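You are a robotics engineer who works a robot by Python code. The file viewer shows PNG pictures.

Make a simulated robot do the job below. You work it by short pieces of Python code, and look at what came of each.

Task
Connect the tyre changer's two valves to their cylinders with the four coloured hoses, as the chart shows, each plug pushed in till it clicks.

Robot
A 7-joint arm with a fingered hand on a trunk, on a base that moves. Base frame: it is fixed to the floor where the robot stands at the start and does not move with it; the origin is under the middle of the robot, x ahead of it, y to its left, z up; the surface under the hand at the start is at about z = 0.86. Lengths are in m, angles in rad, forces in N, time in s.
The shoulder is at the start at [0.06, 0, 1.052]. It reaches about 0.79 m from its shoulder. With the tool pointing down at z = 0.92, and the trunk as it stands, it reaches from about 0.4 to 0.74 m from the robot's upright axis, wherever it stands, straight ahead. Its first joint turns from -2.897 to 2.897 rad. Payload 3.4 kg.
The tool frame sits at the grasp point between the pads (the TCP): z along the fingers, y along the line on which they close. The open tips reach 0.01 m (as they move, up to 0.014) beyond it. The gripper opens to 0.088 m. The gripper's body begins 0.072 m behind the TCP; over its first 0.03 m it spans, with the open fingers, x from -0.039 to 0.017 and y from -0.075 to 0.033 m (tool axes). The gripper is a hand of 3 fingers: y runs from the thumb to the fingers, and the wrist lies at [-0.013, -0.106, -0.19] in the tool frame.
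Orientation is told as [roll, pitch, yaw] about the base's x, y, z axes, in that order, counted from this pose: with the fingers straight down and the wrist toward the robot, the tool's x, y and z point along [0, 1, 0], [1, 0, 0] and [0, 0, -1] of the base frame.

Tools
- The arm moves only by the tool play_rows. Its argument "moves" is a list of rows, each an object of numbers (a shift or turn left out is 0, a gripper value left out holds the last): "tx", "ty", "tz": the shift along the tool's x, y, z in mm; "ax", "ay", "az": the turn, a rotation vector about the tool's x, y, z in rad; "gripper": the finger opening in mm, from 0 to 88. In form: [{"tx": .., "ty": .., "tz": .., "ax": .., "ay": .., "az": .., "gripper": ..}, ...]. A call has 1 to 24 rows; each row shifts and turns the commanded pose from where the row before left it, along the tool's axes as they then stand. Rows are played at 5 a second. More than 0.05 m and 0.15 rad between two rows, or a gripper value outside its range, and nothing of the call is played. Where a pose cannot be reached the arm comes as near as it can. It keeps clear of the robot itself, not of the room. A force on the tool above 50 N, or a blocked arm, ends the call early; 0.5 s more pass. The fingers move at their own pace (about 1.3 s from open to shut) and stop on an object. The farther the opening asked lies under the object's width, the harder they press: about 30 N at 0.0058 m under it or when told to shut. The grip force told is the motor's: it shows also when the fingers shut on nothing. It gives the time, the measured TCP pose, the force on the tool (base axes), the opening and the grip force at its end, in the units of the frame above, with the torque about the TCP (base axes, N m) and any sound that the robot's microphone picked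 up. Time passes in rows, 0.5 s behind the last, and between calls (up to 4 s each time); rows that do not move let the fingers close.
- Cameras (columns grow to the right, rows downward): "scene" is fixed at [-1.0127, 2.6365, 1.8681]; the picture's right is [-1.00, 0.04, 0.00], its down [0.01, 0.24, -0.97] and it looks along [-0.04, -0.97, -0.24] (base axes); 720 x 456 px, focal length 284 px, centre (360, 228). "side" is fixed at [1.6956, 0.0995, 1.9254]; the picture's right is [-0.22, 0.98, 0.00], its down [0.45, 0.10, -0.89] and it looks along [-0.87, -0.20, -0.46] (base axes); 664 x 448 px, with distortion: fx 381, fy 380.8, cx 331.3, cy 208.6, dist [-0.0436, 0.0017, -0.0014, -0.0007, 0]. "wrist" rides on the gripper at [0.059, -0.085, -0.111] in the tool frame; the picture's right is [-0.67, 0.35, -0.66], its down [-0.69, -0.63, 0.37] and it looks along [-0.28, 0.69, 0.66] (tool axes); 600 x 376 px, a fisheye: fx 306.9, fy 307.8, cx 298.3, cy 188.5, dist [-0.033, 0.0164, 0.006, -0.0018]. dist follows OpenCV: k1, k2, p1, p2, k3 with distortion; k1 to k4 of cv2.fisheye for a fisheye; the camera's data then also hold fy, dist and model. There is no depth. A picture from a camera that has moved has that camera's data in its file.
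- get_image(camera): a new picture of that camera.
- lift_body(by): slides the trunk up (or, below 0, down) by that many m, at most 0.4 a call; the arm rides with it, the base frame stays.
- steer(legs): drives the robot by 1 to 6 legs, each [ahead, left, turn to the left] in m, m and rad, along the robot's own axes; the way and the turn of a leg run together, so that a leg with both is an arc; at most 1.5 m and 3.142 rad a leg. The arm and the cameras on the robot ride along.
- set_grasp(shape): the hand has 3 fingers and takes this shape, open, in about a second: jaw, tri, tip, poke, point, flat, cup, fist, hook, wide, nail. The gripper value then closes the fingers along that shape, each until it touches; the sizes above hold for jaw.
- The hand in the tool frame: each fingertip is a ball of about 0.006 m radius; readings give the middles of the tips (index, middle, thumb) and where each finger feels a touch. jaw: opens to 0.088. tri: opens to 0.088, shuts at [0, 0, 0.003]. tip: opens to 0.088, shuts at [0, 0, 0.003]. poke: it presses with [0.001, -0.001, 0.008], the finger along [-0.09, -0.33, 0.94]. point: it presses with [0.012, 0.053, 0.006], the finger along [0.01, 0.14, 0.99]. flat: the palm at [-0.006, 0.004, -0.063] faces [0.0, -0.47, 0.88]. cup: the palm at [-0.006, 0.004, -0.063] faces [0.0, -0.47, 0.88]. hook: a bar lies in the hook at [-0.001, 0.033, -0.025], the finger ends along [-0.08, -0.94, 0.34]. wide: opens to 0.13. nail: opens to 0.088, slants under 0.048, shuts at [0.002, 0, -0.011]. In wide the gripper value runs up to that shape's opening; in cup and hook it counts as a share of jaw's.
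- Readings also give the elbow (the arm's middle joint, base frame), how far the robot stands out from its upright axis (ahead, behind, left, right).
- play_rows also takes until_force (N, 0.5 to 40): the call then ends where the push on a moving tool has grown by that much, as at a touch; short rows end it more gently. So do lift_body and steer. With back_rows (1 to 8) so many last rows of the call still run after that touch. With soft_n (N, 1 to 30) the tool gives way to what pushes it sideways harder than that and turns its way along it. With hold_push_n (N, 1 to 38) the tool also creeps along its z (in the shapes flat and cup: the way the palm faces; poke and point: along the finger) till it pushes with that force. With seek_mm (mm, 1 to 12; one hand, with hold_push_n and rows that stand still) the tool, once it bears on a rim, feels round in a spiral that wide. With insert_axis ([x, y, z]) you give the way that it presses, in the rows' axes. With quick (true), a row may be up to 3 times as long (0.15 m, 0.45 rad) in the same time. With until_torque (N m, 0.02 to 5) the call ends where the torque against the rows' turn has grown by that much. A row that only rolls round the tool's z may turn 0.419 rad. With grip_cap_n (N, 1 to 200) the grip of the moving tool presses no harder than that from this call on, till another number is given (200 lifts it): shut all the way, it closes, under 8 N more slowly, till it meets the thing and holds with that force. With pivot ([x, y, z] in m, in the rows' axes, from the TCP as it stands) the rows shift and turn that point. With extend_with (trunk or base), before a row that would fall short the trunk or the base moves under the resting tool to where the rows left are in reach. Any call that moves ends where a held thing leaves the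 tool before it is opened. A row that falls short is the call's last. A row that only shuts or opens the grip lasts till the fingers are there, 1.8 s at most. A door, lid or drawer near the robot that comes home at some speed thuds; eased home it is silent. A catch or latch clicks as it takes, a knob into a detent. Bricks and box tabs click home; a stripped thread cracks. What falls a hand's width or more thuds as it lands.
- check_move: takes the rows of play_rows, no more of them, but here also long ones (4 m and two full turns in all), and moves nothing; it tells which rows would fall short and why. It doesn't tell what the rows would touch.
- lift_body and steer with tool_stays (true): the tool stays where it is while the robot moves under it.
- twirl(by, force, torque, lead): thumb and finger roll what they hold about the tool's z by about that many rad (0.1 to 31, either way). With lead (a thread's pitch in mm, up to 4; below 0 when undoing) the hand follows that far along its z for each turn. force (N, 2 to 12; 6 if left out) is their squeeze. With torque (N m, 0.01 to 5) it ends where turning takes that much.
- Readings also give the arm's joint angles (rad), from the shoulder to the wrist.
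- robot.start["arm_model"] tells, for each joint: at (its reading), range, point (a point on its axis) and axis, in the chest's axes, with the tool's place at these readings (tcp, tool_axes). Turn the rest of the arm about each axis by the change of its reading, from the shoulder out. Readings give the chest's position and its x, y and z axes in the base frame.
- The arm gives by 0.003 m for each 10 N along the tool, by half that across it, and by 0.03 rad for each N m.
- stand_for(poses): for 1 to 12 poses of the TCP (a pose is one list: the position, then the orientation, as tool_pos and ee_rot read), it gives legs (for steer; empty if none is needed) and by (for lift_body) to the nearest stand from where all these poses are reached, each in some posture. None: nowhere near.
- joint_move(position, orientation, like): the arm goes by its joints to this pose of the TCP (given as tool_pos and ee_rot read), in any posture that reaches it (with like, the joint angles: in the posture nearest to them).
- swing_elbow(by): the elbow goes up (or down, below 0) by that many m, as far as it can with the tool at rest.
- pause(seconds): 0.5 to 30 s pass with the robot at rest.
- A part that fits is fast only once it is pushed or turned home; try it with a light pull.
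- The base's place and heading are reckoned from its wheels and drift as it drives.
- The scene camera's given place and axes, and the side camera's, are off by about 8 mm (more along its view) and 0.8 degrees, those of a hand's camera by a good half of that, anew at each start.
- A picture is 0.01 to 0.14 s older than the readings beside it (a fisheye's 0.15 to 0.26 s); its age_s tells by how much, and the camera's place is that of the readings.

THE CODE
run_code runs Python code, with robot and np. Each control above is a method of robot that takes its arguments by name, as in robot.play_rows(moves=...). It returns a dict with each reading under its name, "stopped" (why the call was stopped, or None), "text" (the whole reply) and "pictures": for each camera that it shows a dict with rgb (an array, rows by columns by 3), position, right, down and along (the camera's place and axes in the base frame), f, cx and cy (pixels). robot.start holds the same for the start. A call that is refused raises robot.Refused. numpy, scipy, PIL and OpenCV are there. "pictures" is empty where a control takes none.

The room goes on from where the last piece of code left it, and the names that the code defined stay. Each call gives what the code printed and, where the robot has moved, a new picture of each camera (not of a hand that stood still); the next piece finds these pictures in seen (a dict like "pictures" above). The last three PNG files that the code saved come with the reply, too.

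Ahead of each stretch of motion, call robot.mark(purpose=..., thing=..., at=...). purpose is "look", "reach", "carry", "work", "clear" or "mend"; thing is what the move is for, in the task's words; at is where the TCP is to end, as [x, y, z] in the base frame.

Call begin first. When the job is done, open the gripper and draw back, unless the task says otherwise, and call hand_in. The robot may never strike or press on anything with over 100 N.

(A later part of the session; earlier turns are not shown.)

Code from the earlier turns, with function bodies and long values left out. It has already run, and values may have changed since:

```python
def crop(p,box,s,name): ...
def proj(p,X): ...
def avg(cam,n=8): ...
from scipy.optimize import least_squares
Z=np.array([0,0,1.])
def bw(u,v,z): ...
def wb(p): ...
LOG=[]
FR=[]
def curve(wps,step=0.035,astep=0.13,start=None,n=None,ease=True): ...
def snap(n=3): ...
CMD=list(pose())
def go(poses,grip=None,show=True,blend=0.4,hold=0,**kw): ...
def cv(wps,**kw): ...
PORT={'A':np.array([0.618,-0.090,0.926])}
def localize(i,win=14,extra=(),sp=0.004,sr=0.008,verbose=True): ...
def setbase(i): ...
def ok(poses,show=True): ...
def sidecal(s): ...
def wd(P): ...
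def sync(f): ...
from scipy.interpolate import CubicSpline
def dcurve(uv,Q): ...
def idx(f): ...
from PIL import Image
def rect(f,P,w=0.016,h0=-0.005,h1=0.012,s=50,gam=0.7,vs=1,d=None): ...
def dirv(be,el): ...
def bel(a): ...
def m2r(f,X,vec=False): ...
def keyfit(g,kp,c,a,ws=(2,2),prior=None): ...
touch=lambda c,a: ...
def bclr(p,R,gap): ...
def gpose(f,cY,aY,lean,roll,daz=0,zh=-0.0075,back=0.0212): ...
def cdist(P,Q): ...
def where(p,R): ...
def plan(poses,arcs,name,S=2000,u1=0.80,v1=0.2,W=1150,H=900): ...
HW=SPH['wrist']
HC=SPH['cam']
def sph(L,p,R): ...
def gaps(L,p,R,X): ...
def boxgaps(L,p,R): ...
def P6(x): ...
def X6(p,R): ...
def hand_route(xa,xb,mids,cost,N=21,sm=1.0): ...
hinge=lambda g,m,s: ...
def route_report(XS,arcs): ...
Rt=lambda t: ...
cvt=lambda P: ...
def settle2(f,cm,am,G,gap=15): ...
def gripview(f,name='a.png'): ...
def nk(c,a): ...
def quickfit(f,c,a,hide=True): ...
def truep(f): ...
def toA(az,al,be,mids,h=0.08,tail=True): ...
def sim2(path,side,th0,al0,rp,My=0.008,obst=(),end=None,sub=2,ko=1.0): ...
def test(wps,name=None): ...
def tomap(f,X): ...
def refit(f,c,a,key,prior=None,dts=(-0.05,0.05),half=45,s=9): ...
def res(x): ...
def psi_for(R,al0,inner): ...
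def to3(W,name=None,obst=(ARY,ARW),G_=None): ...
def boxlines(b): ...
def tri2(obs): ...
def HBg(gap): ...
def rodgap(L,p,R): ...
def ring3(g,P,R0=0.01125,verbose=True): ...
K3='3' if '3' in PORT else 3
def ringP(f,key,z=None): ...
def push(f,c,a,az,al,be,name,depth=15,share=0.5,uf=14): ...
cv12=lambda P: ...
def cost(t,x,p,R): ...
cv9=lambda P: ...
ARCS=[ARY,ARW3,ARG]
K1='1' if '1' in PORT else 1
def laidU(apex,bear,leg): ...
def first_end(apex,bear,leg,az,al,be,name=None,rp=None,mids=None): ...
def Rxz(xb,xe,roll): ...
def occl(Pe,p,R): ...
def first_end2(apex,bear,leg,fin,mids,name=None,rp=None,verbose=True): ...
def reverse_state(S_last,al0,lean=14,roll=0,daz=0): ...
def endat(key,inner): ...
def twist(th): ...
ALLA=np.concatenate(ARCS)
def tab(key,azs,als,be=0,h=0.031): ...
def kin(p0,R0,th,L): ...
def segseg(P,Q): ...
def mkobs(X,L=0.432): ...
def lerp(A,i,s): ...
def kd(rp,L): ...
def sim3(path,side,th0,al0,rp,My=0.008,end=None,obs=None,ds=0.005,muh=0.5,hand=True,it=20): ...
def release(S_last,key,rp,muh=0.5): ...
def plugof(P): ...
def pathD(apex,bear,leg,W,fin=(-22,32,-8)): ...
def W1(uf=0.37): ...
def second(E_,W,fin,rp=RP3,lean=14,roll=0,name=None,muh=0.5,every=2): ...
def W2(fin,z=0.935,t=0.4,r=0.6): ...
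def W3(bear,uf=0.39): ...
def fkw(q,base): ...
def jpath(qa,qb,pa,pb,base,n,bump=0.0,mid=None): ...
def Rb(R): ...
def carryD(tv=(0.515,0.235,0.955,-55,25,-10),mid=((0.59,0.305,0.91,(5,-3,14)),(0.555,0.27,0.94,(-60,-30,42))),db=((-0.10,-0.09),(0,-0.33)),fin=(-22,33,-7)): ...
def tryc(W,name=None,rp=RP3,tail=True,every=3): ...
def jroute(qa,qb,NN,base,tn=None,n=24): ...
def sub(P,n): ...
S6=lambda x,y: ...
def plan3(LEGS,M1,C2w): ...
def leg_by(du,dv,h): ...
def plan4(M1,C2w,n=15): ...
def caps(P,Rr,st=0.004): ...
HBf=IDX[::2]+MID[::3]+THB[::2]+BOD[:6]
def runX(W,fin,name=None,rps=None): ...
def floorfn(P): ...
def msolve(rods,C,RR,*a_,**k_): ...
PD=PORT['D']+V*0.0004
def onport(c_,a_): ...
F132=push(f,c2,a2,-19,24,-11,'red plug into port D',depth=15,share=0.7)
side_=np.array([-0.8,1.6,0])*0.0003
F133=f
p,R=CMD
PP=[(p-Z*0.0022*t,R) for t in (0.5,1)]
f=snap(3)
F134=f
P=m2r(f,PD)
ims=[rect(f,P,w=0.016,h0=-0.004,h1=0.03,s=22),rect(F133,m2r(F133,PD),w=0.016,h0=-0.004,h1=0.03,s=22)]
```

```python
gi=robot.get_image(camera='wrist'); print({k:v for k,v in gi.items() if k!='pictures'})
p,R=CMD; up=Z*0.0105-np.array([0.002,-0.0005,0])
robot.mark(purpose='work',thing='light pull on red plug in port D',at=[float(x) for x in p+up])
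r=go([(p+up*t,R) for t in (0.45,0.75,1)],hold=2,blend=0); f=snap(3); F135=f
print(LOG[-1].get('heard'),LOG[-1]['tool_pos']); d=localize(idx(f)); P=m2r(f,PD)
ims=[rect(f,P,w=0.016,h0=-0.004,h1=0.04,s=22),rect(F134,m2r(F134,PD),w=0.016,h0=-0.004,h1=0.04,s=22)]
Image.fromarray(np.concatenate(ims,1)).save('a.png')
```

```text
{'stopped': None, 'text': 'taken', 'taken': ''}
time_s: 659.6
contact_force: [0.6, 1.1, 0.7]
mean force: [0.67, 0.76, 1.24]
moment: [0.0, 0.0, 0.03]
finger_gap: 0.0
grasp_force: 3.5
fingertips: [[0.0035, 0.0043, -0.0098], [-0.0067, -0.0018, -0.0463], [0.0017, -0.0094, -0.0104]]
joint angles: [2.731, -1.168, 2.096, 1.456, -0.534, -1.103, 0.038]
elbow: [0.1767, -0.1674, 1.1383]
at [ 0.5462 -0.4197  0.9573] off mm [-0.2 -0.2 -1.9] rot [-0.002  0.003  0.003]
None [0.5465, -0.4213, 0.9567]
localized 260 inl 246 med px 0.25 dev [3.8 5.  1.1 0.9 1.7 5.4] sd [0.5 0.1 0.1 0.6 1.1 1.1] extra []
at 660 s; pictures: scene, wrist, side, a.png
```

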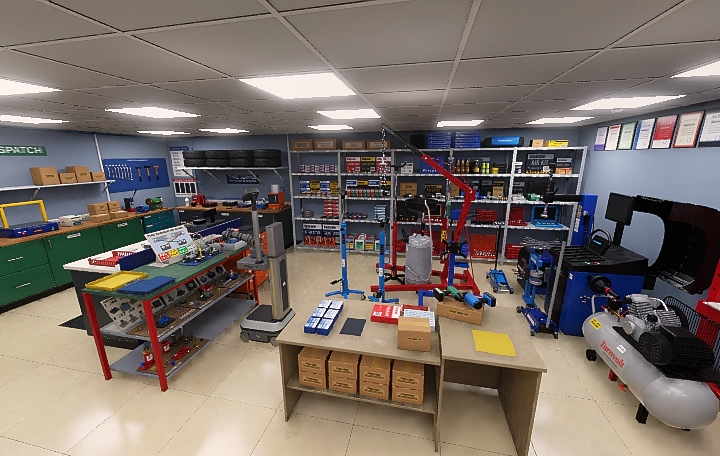

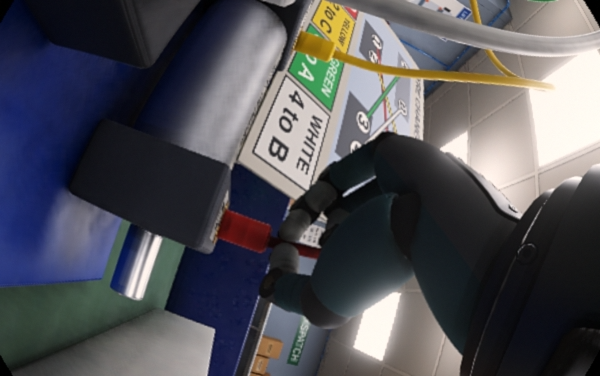

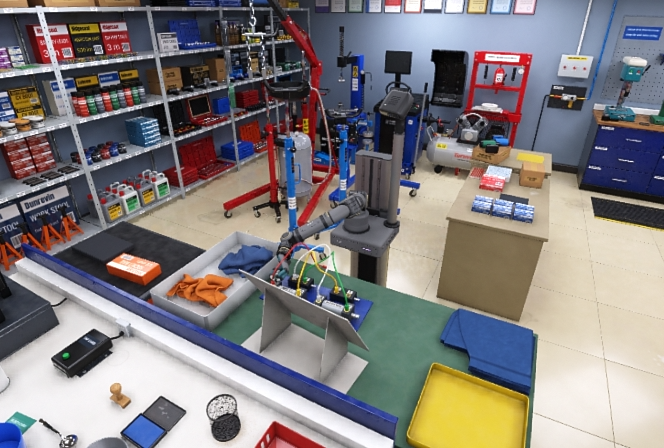

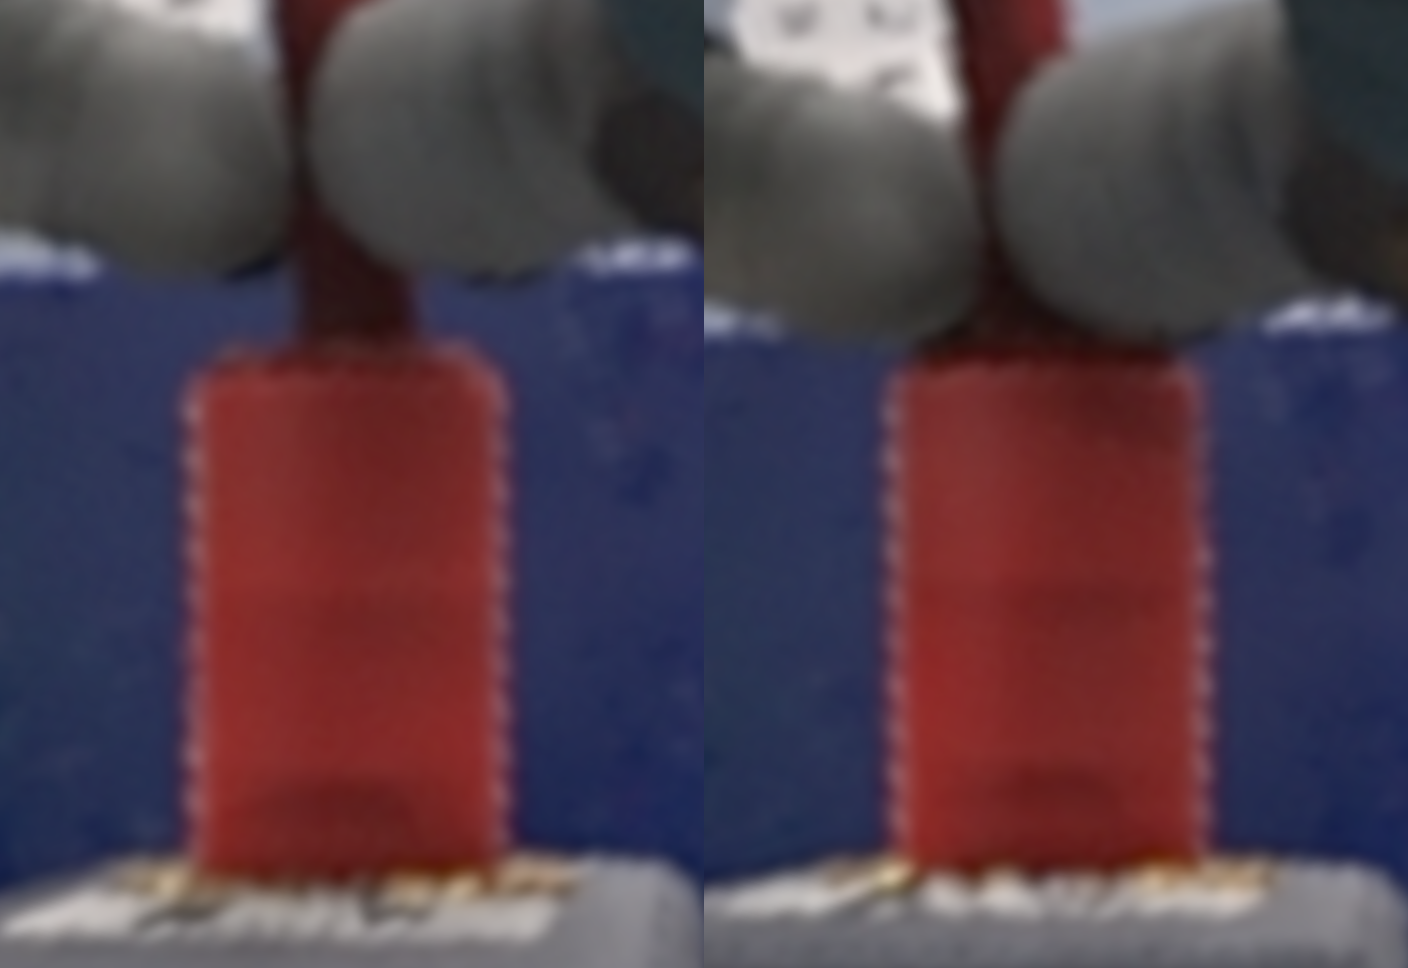

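```python
p,R=CMD
robot.mark(purpose='work',thing='light pull on red plug in port D',at=[float(x) for x in p+Z*0.004])
r=go([(p,R),(p,R)]+[(p+Z*0.0045*t,R) for t in (0.4,0.75,1)],grip=0,grip_cap_n=10,hold=2,blend=0); f=snap(3); F136=f
print(LOG[-1].get('heard'),LOG[-1]['tool_pos']); d=localize(idx(f)); P=m2r(f,PD)
ims=[rect(f,P,w=0.016,h0=-0.004,h1=0.04,s=22),rect(F134,m2r(F134,PD),w=0.016,h0=-0.004,h1=0.04,s=22)]
Image.fromarray(np.concatenate(ims,1)).save('a.png')
```

```text
time_s: 661.4
contact_force: [-1.0, 0.6, -7.8]
mean force: [-0.87, 1.1, -6.07]
moment: [-0.04, -0.04, 0.02]
finger_gap: 0.0
grasp_force: 9.8
fingertips: [[0.004, 0.0039, -0.0101], [-0.0069, -0.0024, -0.0493], [0.0013, -0.0088, -0.0101]]
joint angles: [2.731, -1.164, 2.091, 1.452, -0.538, -1.101, 0.045]
elbow: [0.1782, -0.165, 1.1401]
at [ 0.5479 -0.4211  0.9606] off mm [ 1.5 -1.6 -3.1] rot [-0.003  0.003  0.004]
None [0.547, -0.4214, 0.96]
localized 275 inl 259 med px 0.26 dev [3.2 5.5 1.1 1.2 1.7 3.9] sd [0.5 0.1 0.1 0.6 1.  1.1] extra []
at 661 s; pictures: scene, wrist, side, a.png
```

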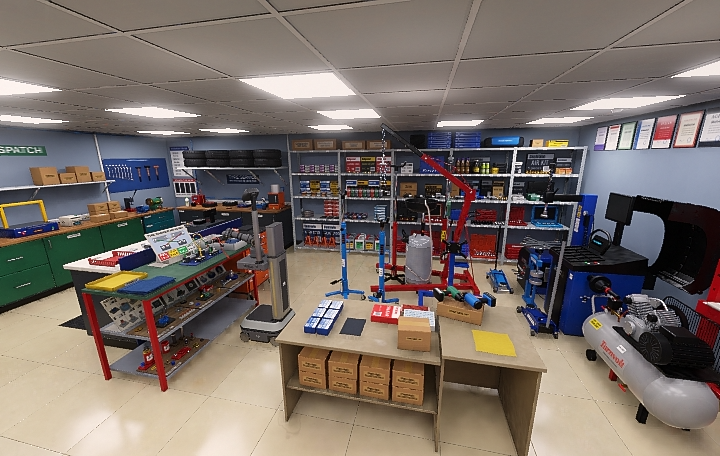

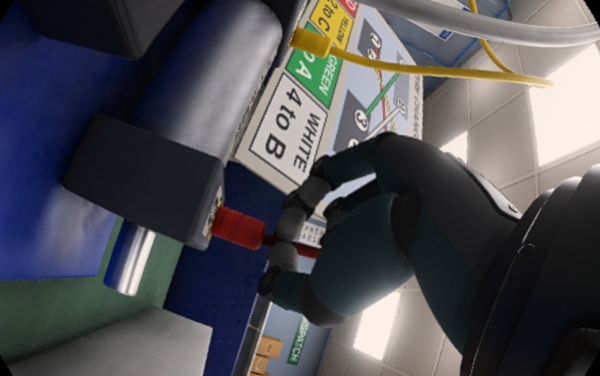

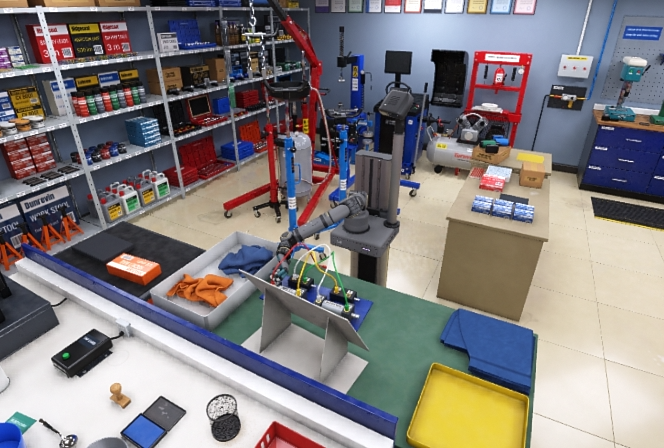

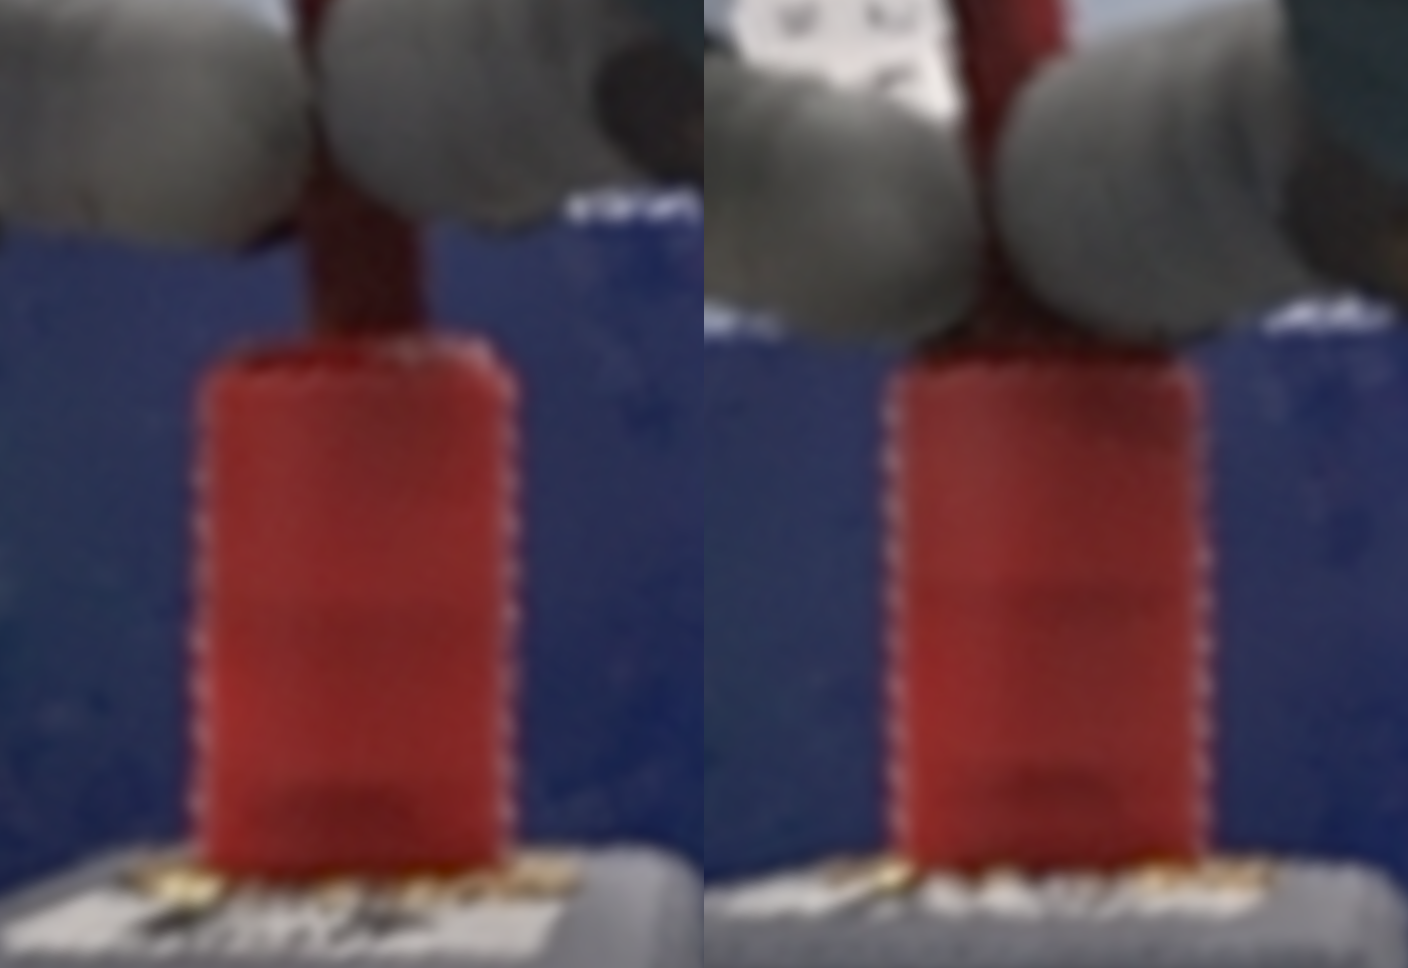

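```python
cand=[(i,f_) for i,f_ in enumerate(FR) if f_['st'].get('time_s') in (443.5,444.9,446.6,500.2,501.4,502.9,385.7,387.1)]
print([(i,f_['st']['time_s']) for i,f_ in cand])
ims=[]; seen_t=set()
for i,f_ in cand:
    t=f_['st']['time_s']
    if t in seen_t or t in (385.7,387.1): continue
    seen_t.add(t); localize(i,verbose=False); ims.append(rect(f_,m2r(f_,PORT['A' if t>480 else 'C']),w=0.011,h0=-0.004,h1=0.032,s=16))
ims2=[rect(f_,m2r(f_,PD),w=0.011,h0=-0.004,h1=0.032,s=16) for f_ in (F132,F134,F136)]
top=np.concatenate(ims[:3]+ims2,1); bot=np.concatenate(ims[3:6]+ims2,1); I=np.concatenate([top,bot],0).copy()
for y in (int(8*16),int(32*16)):
    I[y,::4]=[0,255,255]; I[y+top.shape[0],::4]=[0,255,255]
Image.fromarray(I).save('a.png')
```

```text
[(138, 385.7), (139, 387.1), (162, 443.5), (163, 444.9), (164, 446.6), (165, 446.6), (186, 500.2), (187, 501.4), (188, 502.9)]
at 661 s; pictures: none, as the robot has not moved
```

```python
Image.fromarray(I).resize((I.shape[1]*9//10,I.shape[0]*9//10),Image.LANCZOS).save('cmp.png')
```

```text
at 661 s; pictures: cmp.png
```

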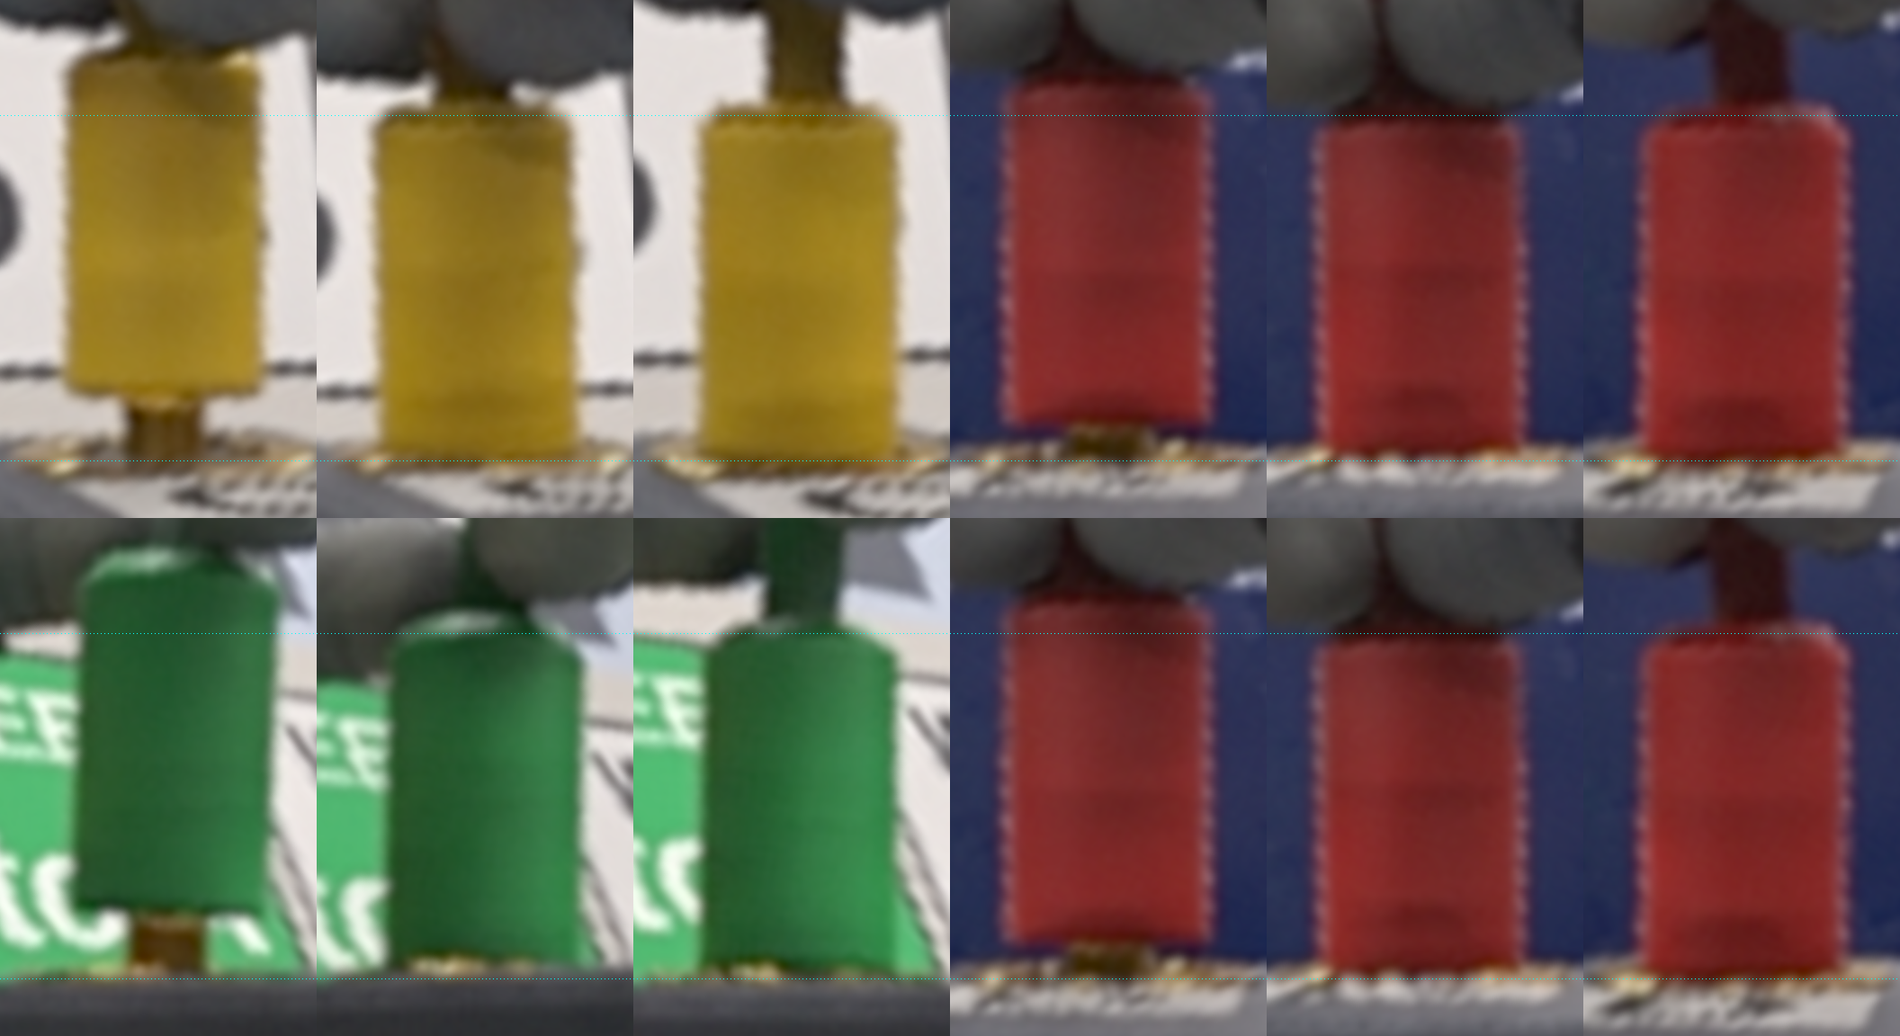

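```python
setbase(idx(F136))
ps=avg('side',8); crop(ps,(255,225,355,300),13,'s.png'); gs=sidecal(ps)
sc=avg('scene',10); crop(sc,(190,222,260,282),16,'sc.png')
print({k:(np.round(v,3) if not isinstance(v,(str,type(None))) else v) for k,v in sc.items() if k!='rgb'})
```

```text
{'position': array([-1.013,  2.636,  1.868]), 'right': array([-0.999,  0.044,  0.   ]), 'down': array([ 0.01 ,  0.235, -0.972]), 'along': array([-0.042, -0.971, -0.235]), 'f': np.float64(284.1), 'cx': np.float64(360.0), 'cy': np.float64(228.0), 'age_s': np.float64(0.041)}
at 661 s; pictures: s.png, sc.png
```

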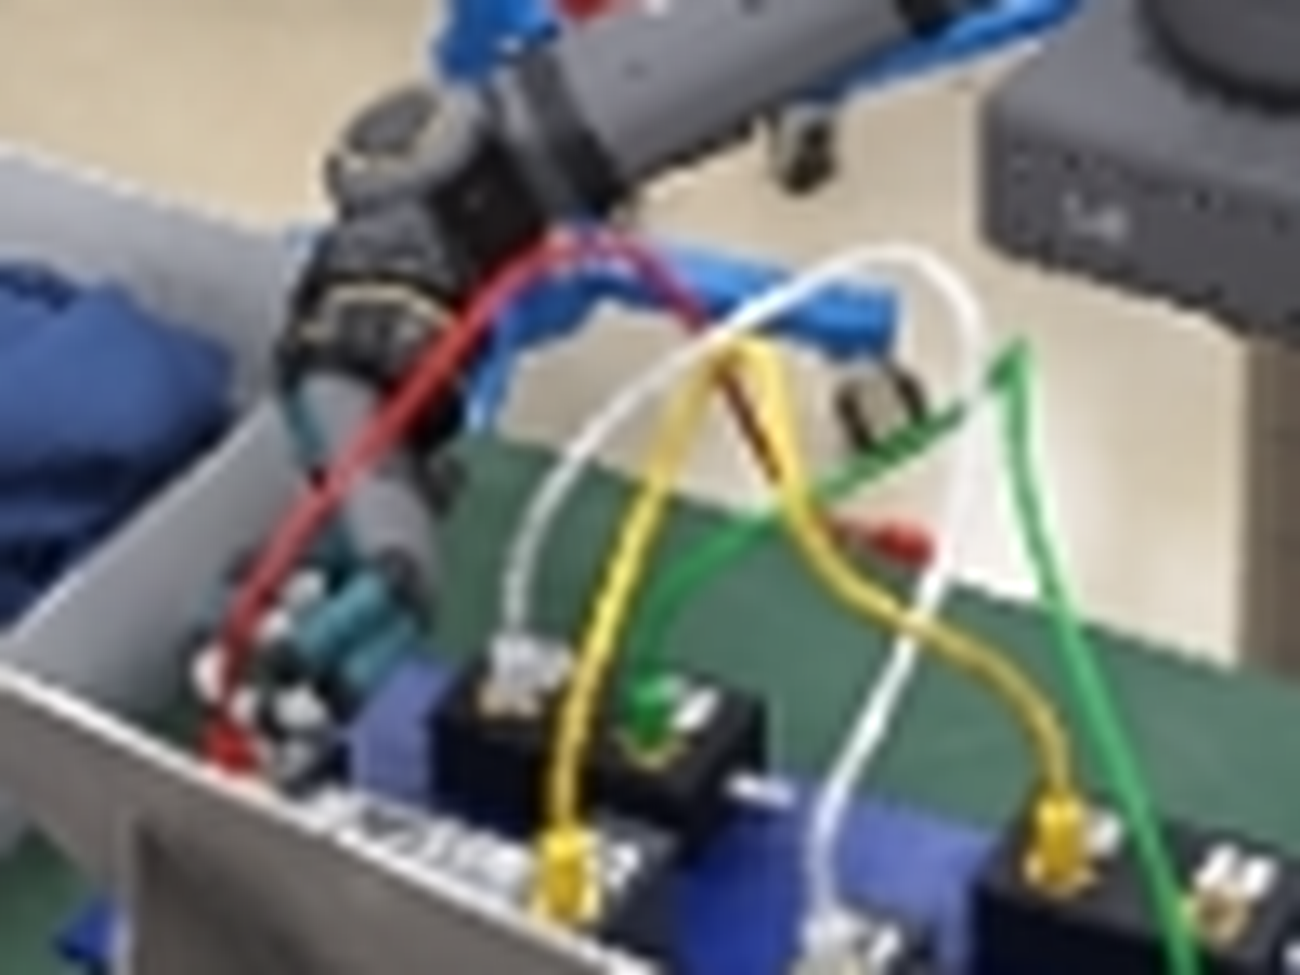

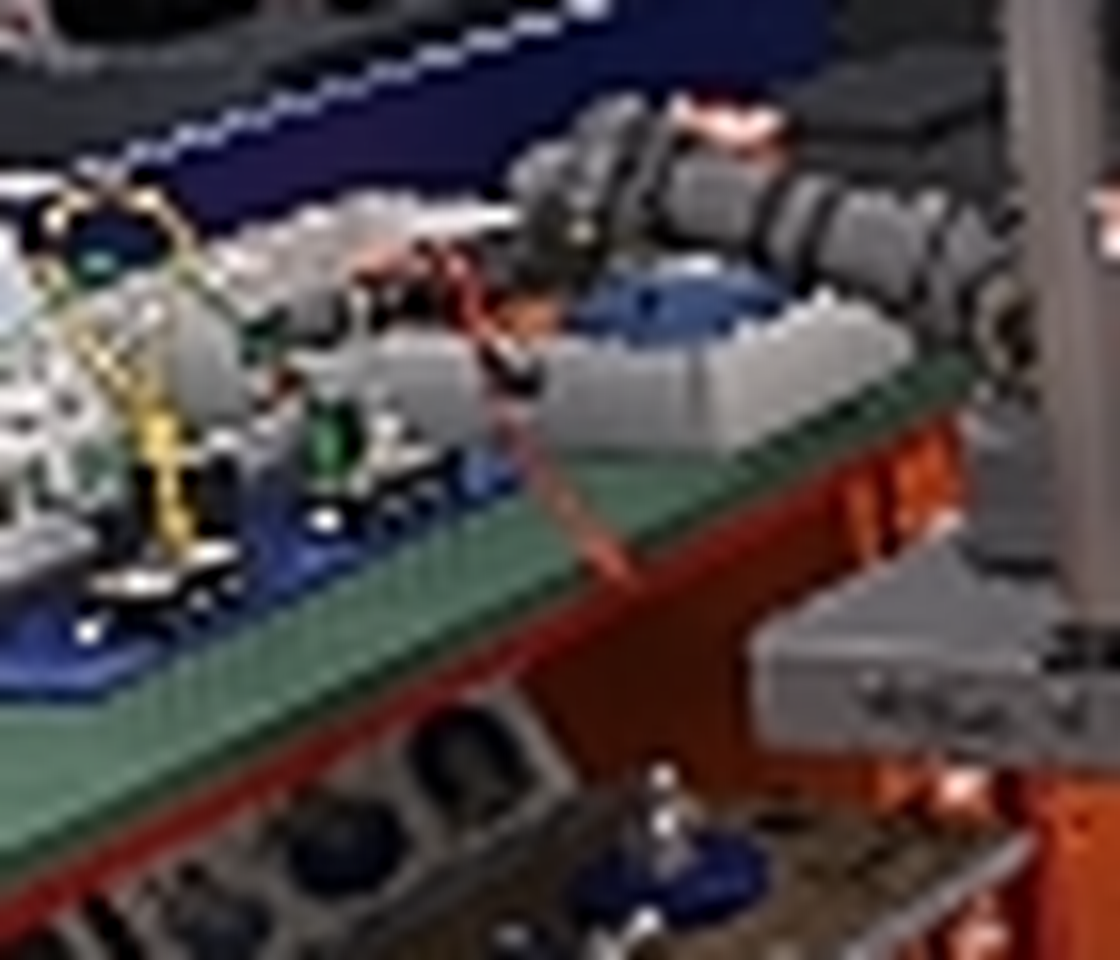

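```python
SS=lambda x,y:np.array([255+(x+.5)/13-.5,225+(y+.5)/13-.5]); SC=lambda x,y:np.array([190+(x+.5)/16-.5,222+(y+.5)/16-.5])
sc['dist']=sc.get('dist',None)
def projs(X): D=np.atleast_2d(X)-sc['position']; z=D@sc['along']; return np.c_[360+sc['f']*(D@sc['right'])/z,228+sc['f']*(D@sc['down'])/z]
known=[(PORT[K3]+Z*0.013,SC(335,440)),(PD+Z*0.013,SC(280,385)),(bw(0.51,0.065,0.887),SC(88,630)),(bw(0.515,-0.135,0.887),SC(323,519))]
off=[q-projs(X)[0] for X,q in known]; print(np.round(off,1)); SCO=np.mean(off,0)
print(np.round([proj(gs,PORT[K1])-SS(1213,910),proj(gs,PD+Z*0.015)-SS(228,750),proj(gs,PORT['C']+Z*0.012)-SS(566,880)],1))
qs=np.array([SS(*q) for q in ((232,660),(265,585),(330,490),(410,400),(490,305),(545,250),(590,238),(640,258),(700,320),(750,420),(785,480),(830,525),(865,535))])
qc=np.array([SC(*q) for q in ((370,268),(430,255),(460,290),(485,370),(510,440),(560,505),(590,545))])-SCO
def rodpts(x):
    C=np.r_[[PD+Z*0.0245],x.reshape(-1,3)]; return CubicSpline(np.linspace(0,1,len(C)),C,bc_type=((1,Z*0.441),'natural'))(np.linspace(0,1,241))
def resr(x):
    X=rodpts(x); ds=np.linalg.norm(np.diff(X[::10],axis=0),axis=1); a_=X[-1]-X[-4]; a_/=np.linalg.norm(a_); cp_=X[-1]+a_*0.012
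    return np.r_[dcurve(proj(gs,X),qs)/0.5,dcurve(projs(X),qc)/0.5,(proj(gs,cp_)-SS(903,543))/0.4,(projs(cp_)[0]-(SC(618,570)-SCO))/0.6,(ds/(0.441/24)-1)/0.03,np.diff(X[::20],3,axis=0).ravel()/0.005]
x0=np.array([bw(*q) for q in ((0.61,-0.26,1.0),(0.565,-0.245,1.04),(0.51,-0.225,1.045),(0.465,-0.205,1.01),(0.435,-0.19,0.96),(0.41,-0.175,0.915),(0.38,-0.16,0.88),(0.345,-0.14,0.86))])
s_=least_squares(resr,x0.ravel(),loss='soft_l1'); XRED=rodpts(s_.x); print(round(s_.cost,1)); print(np.round([wb(q) for q in XRED[::20]],3)); print(bel((XRED[-1]-XRED[-6])/np.linalg.norm(XRED[-1]-XRED[-6])))
print('gaps to hand',np.round(gaps(HBf[3:]+HC+HW,F136['tp'],F136['tR'],XRED[12:])*1e3))
plan([(F136['tp'],F136['tR'])],[(ARCS[0],(220,180,0)),(ARCS[1],(150,150,150)),(ARCS[2],(0,160,60)),(XRED,(220,0,0))],'a.png',v1=0.1,u1=0.72)
```

```text
[[ 1.4 -2.4]
 [ 1.1 -0.7]
 [ 1.8 -1. ]
 [ 2.2 -1.4]]
[[ 0.3 -0.1]
 [ 0.1  0.3]
 [-0.3 -0.6]]
17.8
[[ 0.632 -0.261  0.952]
 [ 0.62  -0.258  0.985]
 [ 0.595 -0.251  1.011]
 [ 0.564 -0.243  1.03 ]
 [ 0.532 -0.236  1.046]
 [ 0.496 -0.229  1.053]
 [ 0.462 -0.221  1.044]
 [ 0.438 -0.211  1.019]
 [ 0.424 -0.202  0.986]
 [ 0.413 -0.196  0.951]
 [ 0.398 -0.192  0.918]
 [ 0.375 -0.188  0.89 ]
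 [ 0.347 -0.184  0.866]]
[172.  -37.8]
gaps to hand [ 22.  27.  30.  29.  29.  28.   8.   4.   5.  14.  16.  15.  13.  10.
  16.  19.  22.  25.  28.  29.  27.  24.  21. -10.  -8.  -0.  10.  22.
  22.  90.  85.  87.  29.  32.]
at 661 s; pictures: a.png
```

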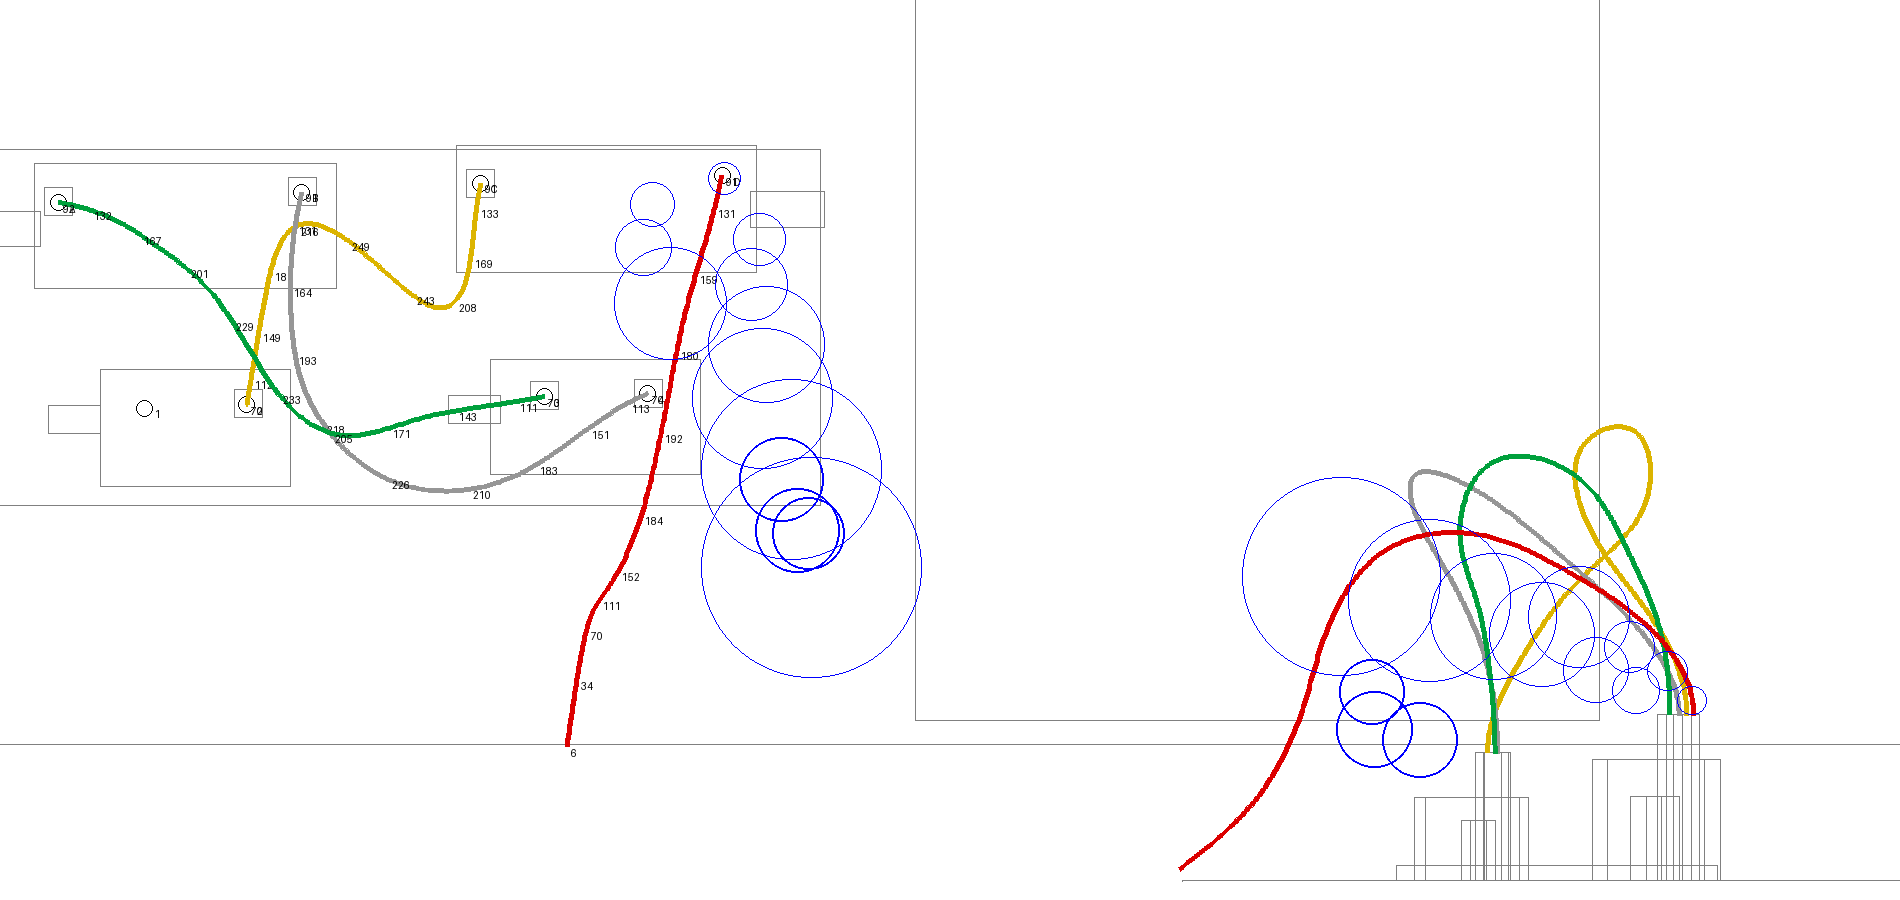

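```python
sync(F136); CMD[0]=CMD[0]+Z*0.003
print(np.round(X6(F136['tp'],F136['tR']),3))
XW=[(0.612,-0.257,0.963,-19,24,-10),(0.575,-0.272,0.970,-19,26,-3),(0.535,-0.298,0.985,-19,31,3),(0.48,-0.315,1.02,-17,42,6)]
PW=curve([P6(np.array(x)) for x in XW],start=(F136['tp'],F136['tR']),step=0.018,astep=0.1)
HBo=HBg(20)
for w in PW: print(np.round(X6(*w),3),'box b%d c%d w%d'%tuple(boxgaps(L,*w).min()*1e3 for L in (HBo,HC,HW)),'arch',int(gaps(HBo+HC+HW,*w,ALLA).min()*1e3),'red',int(gaps(HBo+HC+HW,*w,XRED).min()*1e3),wd([w]))
print(ok(PW))
```

```text
[  0.631  -0.262   0.96  -18.877  24.1   -10.8  ]
[  0.623  -0.259   0.961 -18.927  24.    -10.5  ] box b26 c30 w43 arch 24 red -6 [463]
[  0.606  -0.259   0.964 -18.977  24.3    -8.8  ] box b30 c39 w49 arch 13 red -2 [448]
[  0.59   -0.265   0.967 -18.959  25.2    -5.8  ] box b36 c30 w55 arch 10 red 0 [438]
[  0.574  -0.273   0.97  -18.991  26.1    -2.8  ] box b41 c24 w60 arch 14 red 2 [429]
[  0.559  -0.282   0.975 -18.92   27.9    -0.7  ] box b49 c22 w66 arch 19 red 4 [424]
[  0.546  -0.293   0.98  -18.933  29.6     1.4  ] box b50 c24 w74 arch 27 red 10 [421]
[  0.531  -0.299   0.987 -18.822  31.8     3.3  ] box b51 c34 w85 arch 36 red 15 [418]
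[  0.516  -0.304   0.995 -18.217  34.8     4.2  ] box b55 c49 w99 arch 46 red 21 [417]
[  0.501  -0.309   1.004 -17.68   37.7     5.   ] box b62 c66 w114 arch 59 red 26 [418]
[  0.487  -0.313   1.015 -17.21   40.6     5.7  ] box b71 c84 w130 arch 72 red 34 [420]
[  0.48   -0.315   1.02  -17.     42.      6.   ] box b76 c94 w138 arch 78 red 37 [422]
True
at 661 s; pictures: scene, wrist, side
```

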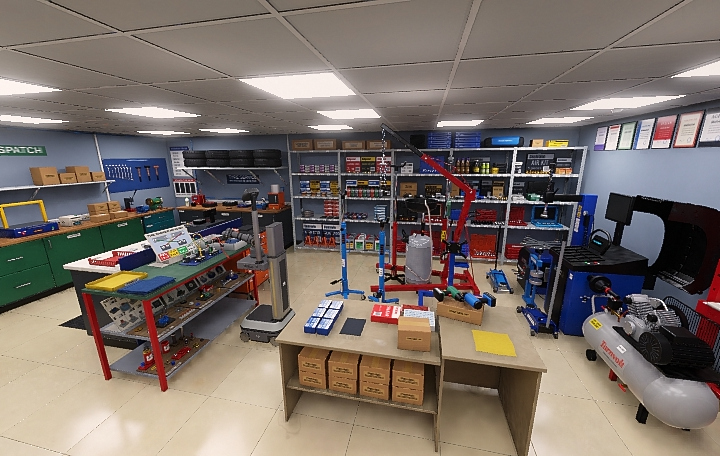

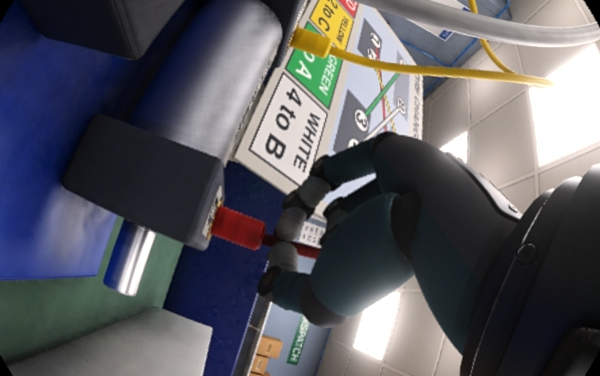

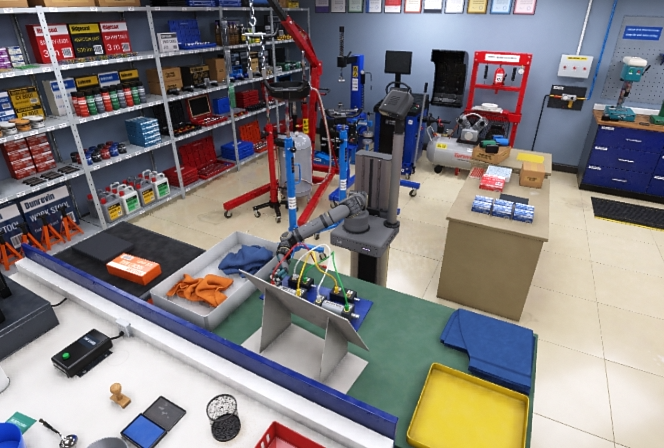

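```python
CMD[:]=[F136['tp']-np.array([0.0015,-0.0016,-0.0031]),F136['tR'].copy()]
robot.mark(purpose='clear',thing='red plug in port D',at=[float(x) for x in PW[-1][0]])
r=go([(F136['tp']+Z*0.0005,F136['tR'])],grip=19,show=False)
PW=cv([P6(np.array(x)) for x in XW[:3]+[(0.51,-0.308,0.998,-18,36,5)]],step=0.016,astep=0.1)
r=go(PW,grip=19); f=snap(2); F137=f; d=localize(idx(f))
ps=avg('side',4); crop(ps,(255,215,355,300),12,'s.png'); gs=sidecal(ps)
sc=avg('scene',6); crop(sc,(190,222,260,282),14,'sc.png')
```

```text
at [ 0.5467 -0.4222  0.9604] off mm [-1.2 -1.1 -0.7] rot [ 0.002 -0.003  0.001]
time_s: 664.8
contact_force: [0.3, -0.6, -0.4]
moment: [0.0, 0.02, 0.04]
finger_gap: 0.0202
grasp_force: 0.0
fingertips: [[0.0027, 0.0157, -0.0105], [-0.008, -0.0032, -0.04], [0.0026, -0.0164, -0.0121]]
joint angles: [2.642, -0.983, 1.787, 1.733, -1.098, -1.424, 0.115]
elbow: [0.153, -0.1532, 1.1908]
at [ 0.4199 -0.4338  0.9935] off mm [ 0.7 -1.  -3.1] rot [0.002 0.003 0.001]
localized 33 inl 32 med px 0.23 dev [ 7.4  5.8  1.7  1.2 -1.8  3. ] sd [2.8 1.5 0.7 1.7 1.7 4.4] extra []
at 665 s; pictures: scene, wrist, side, s.png, sc.png
```

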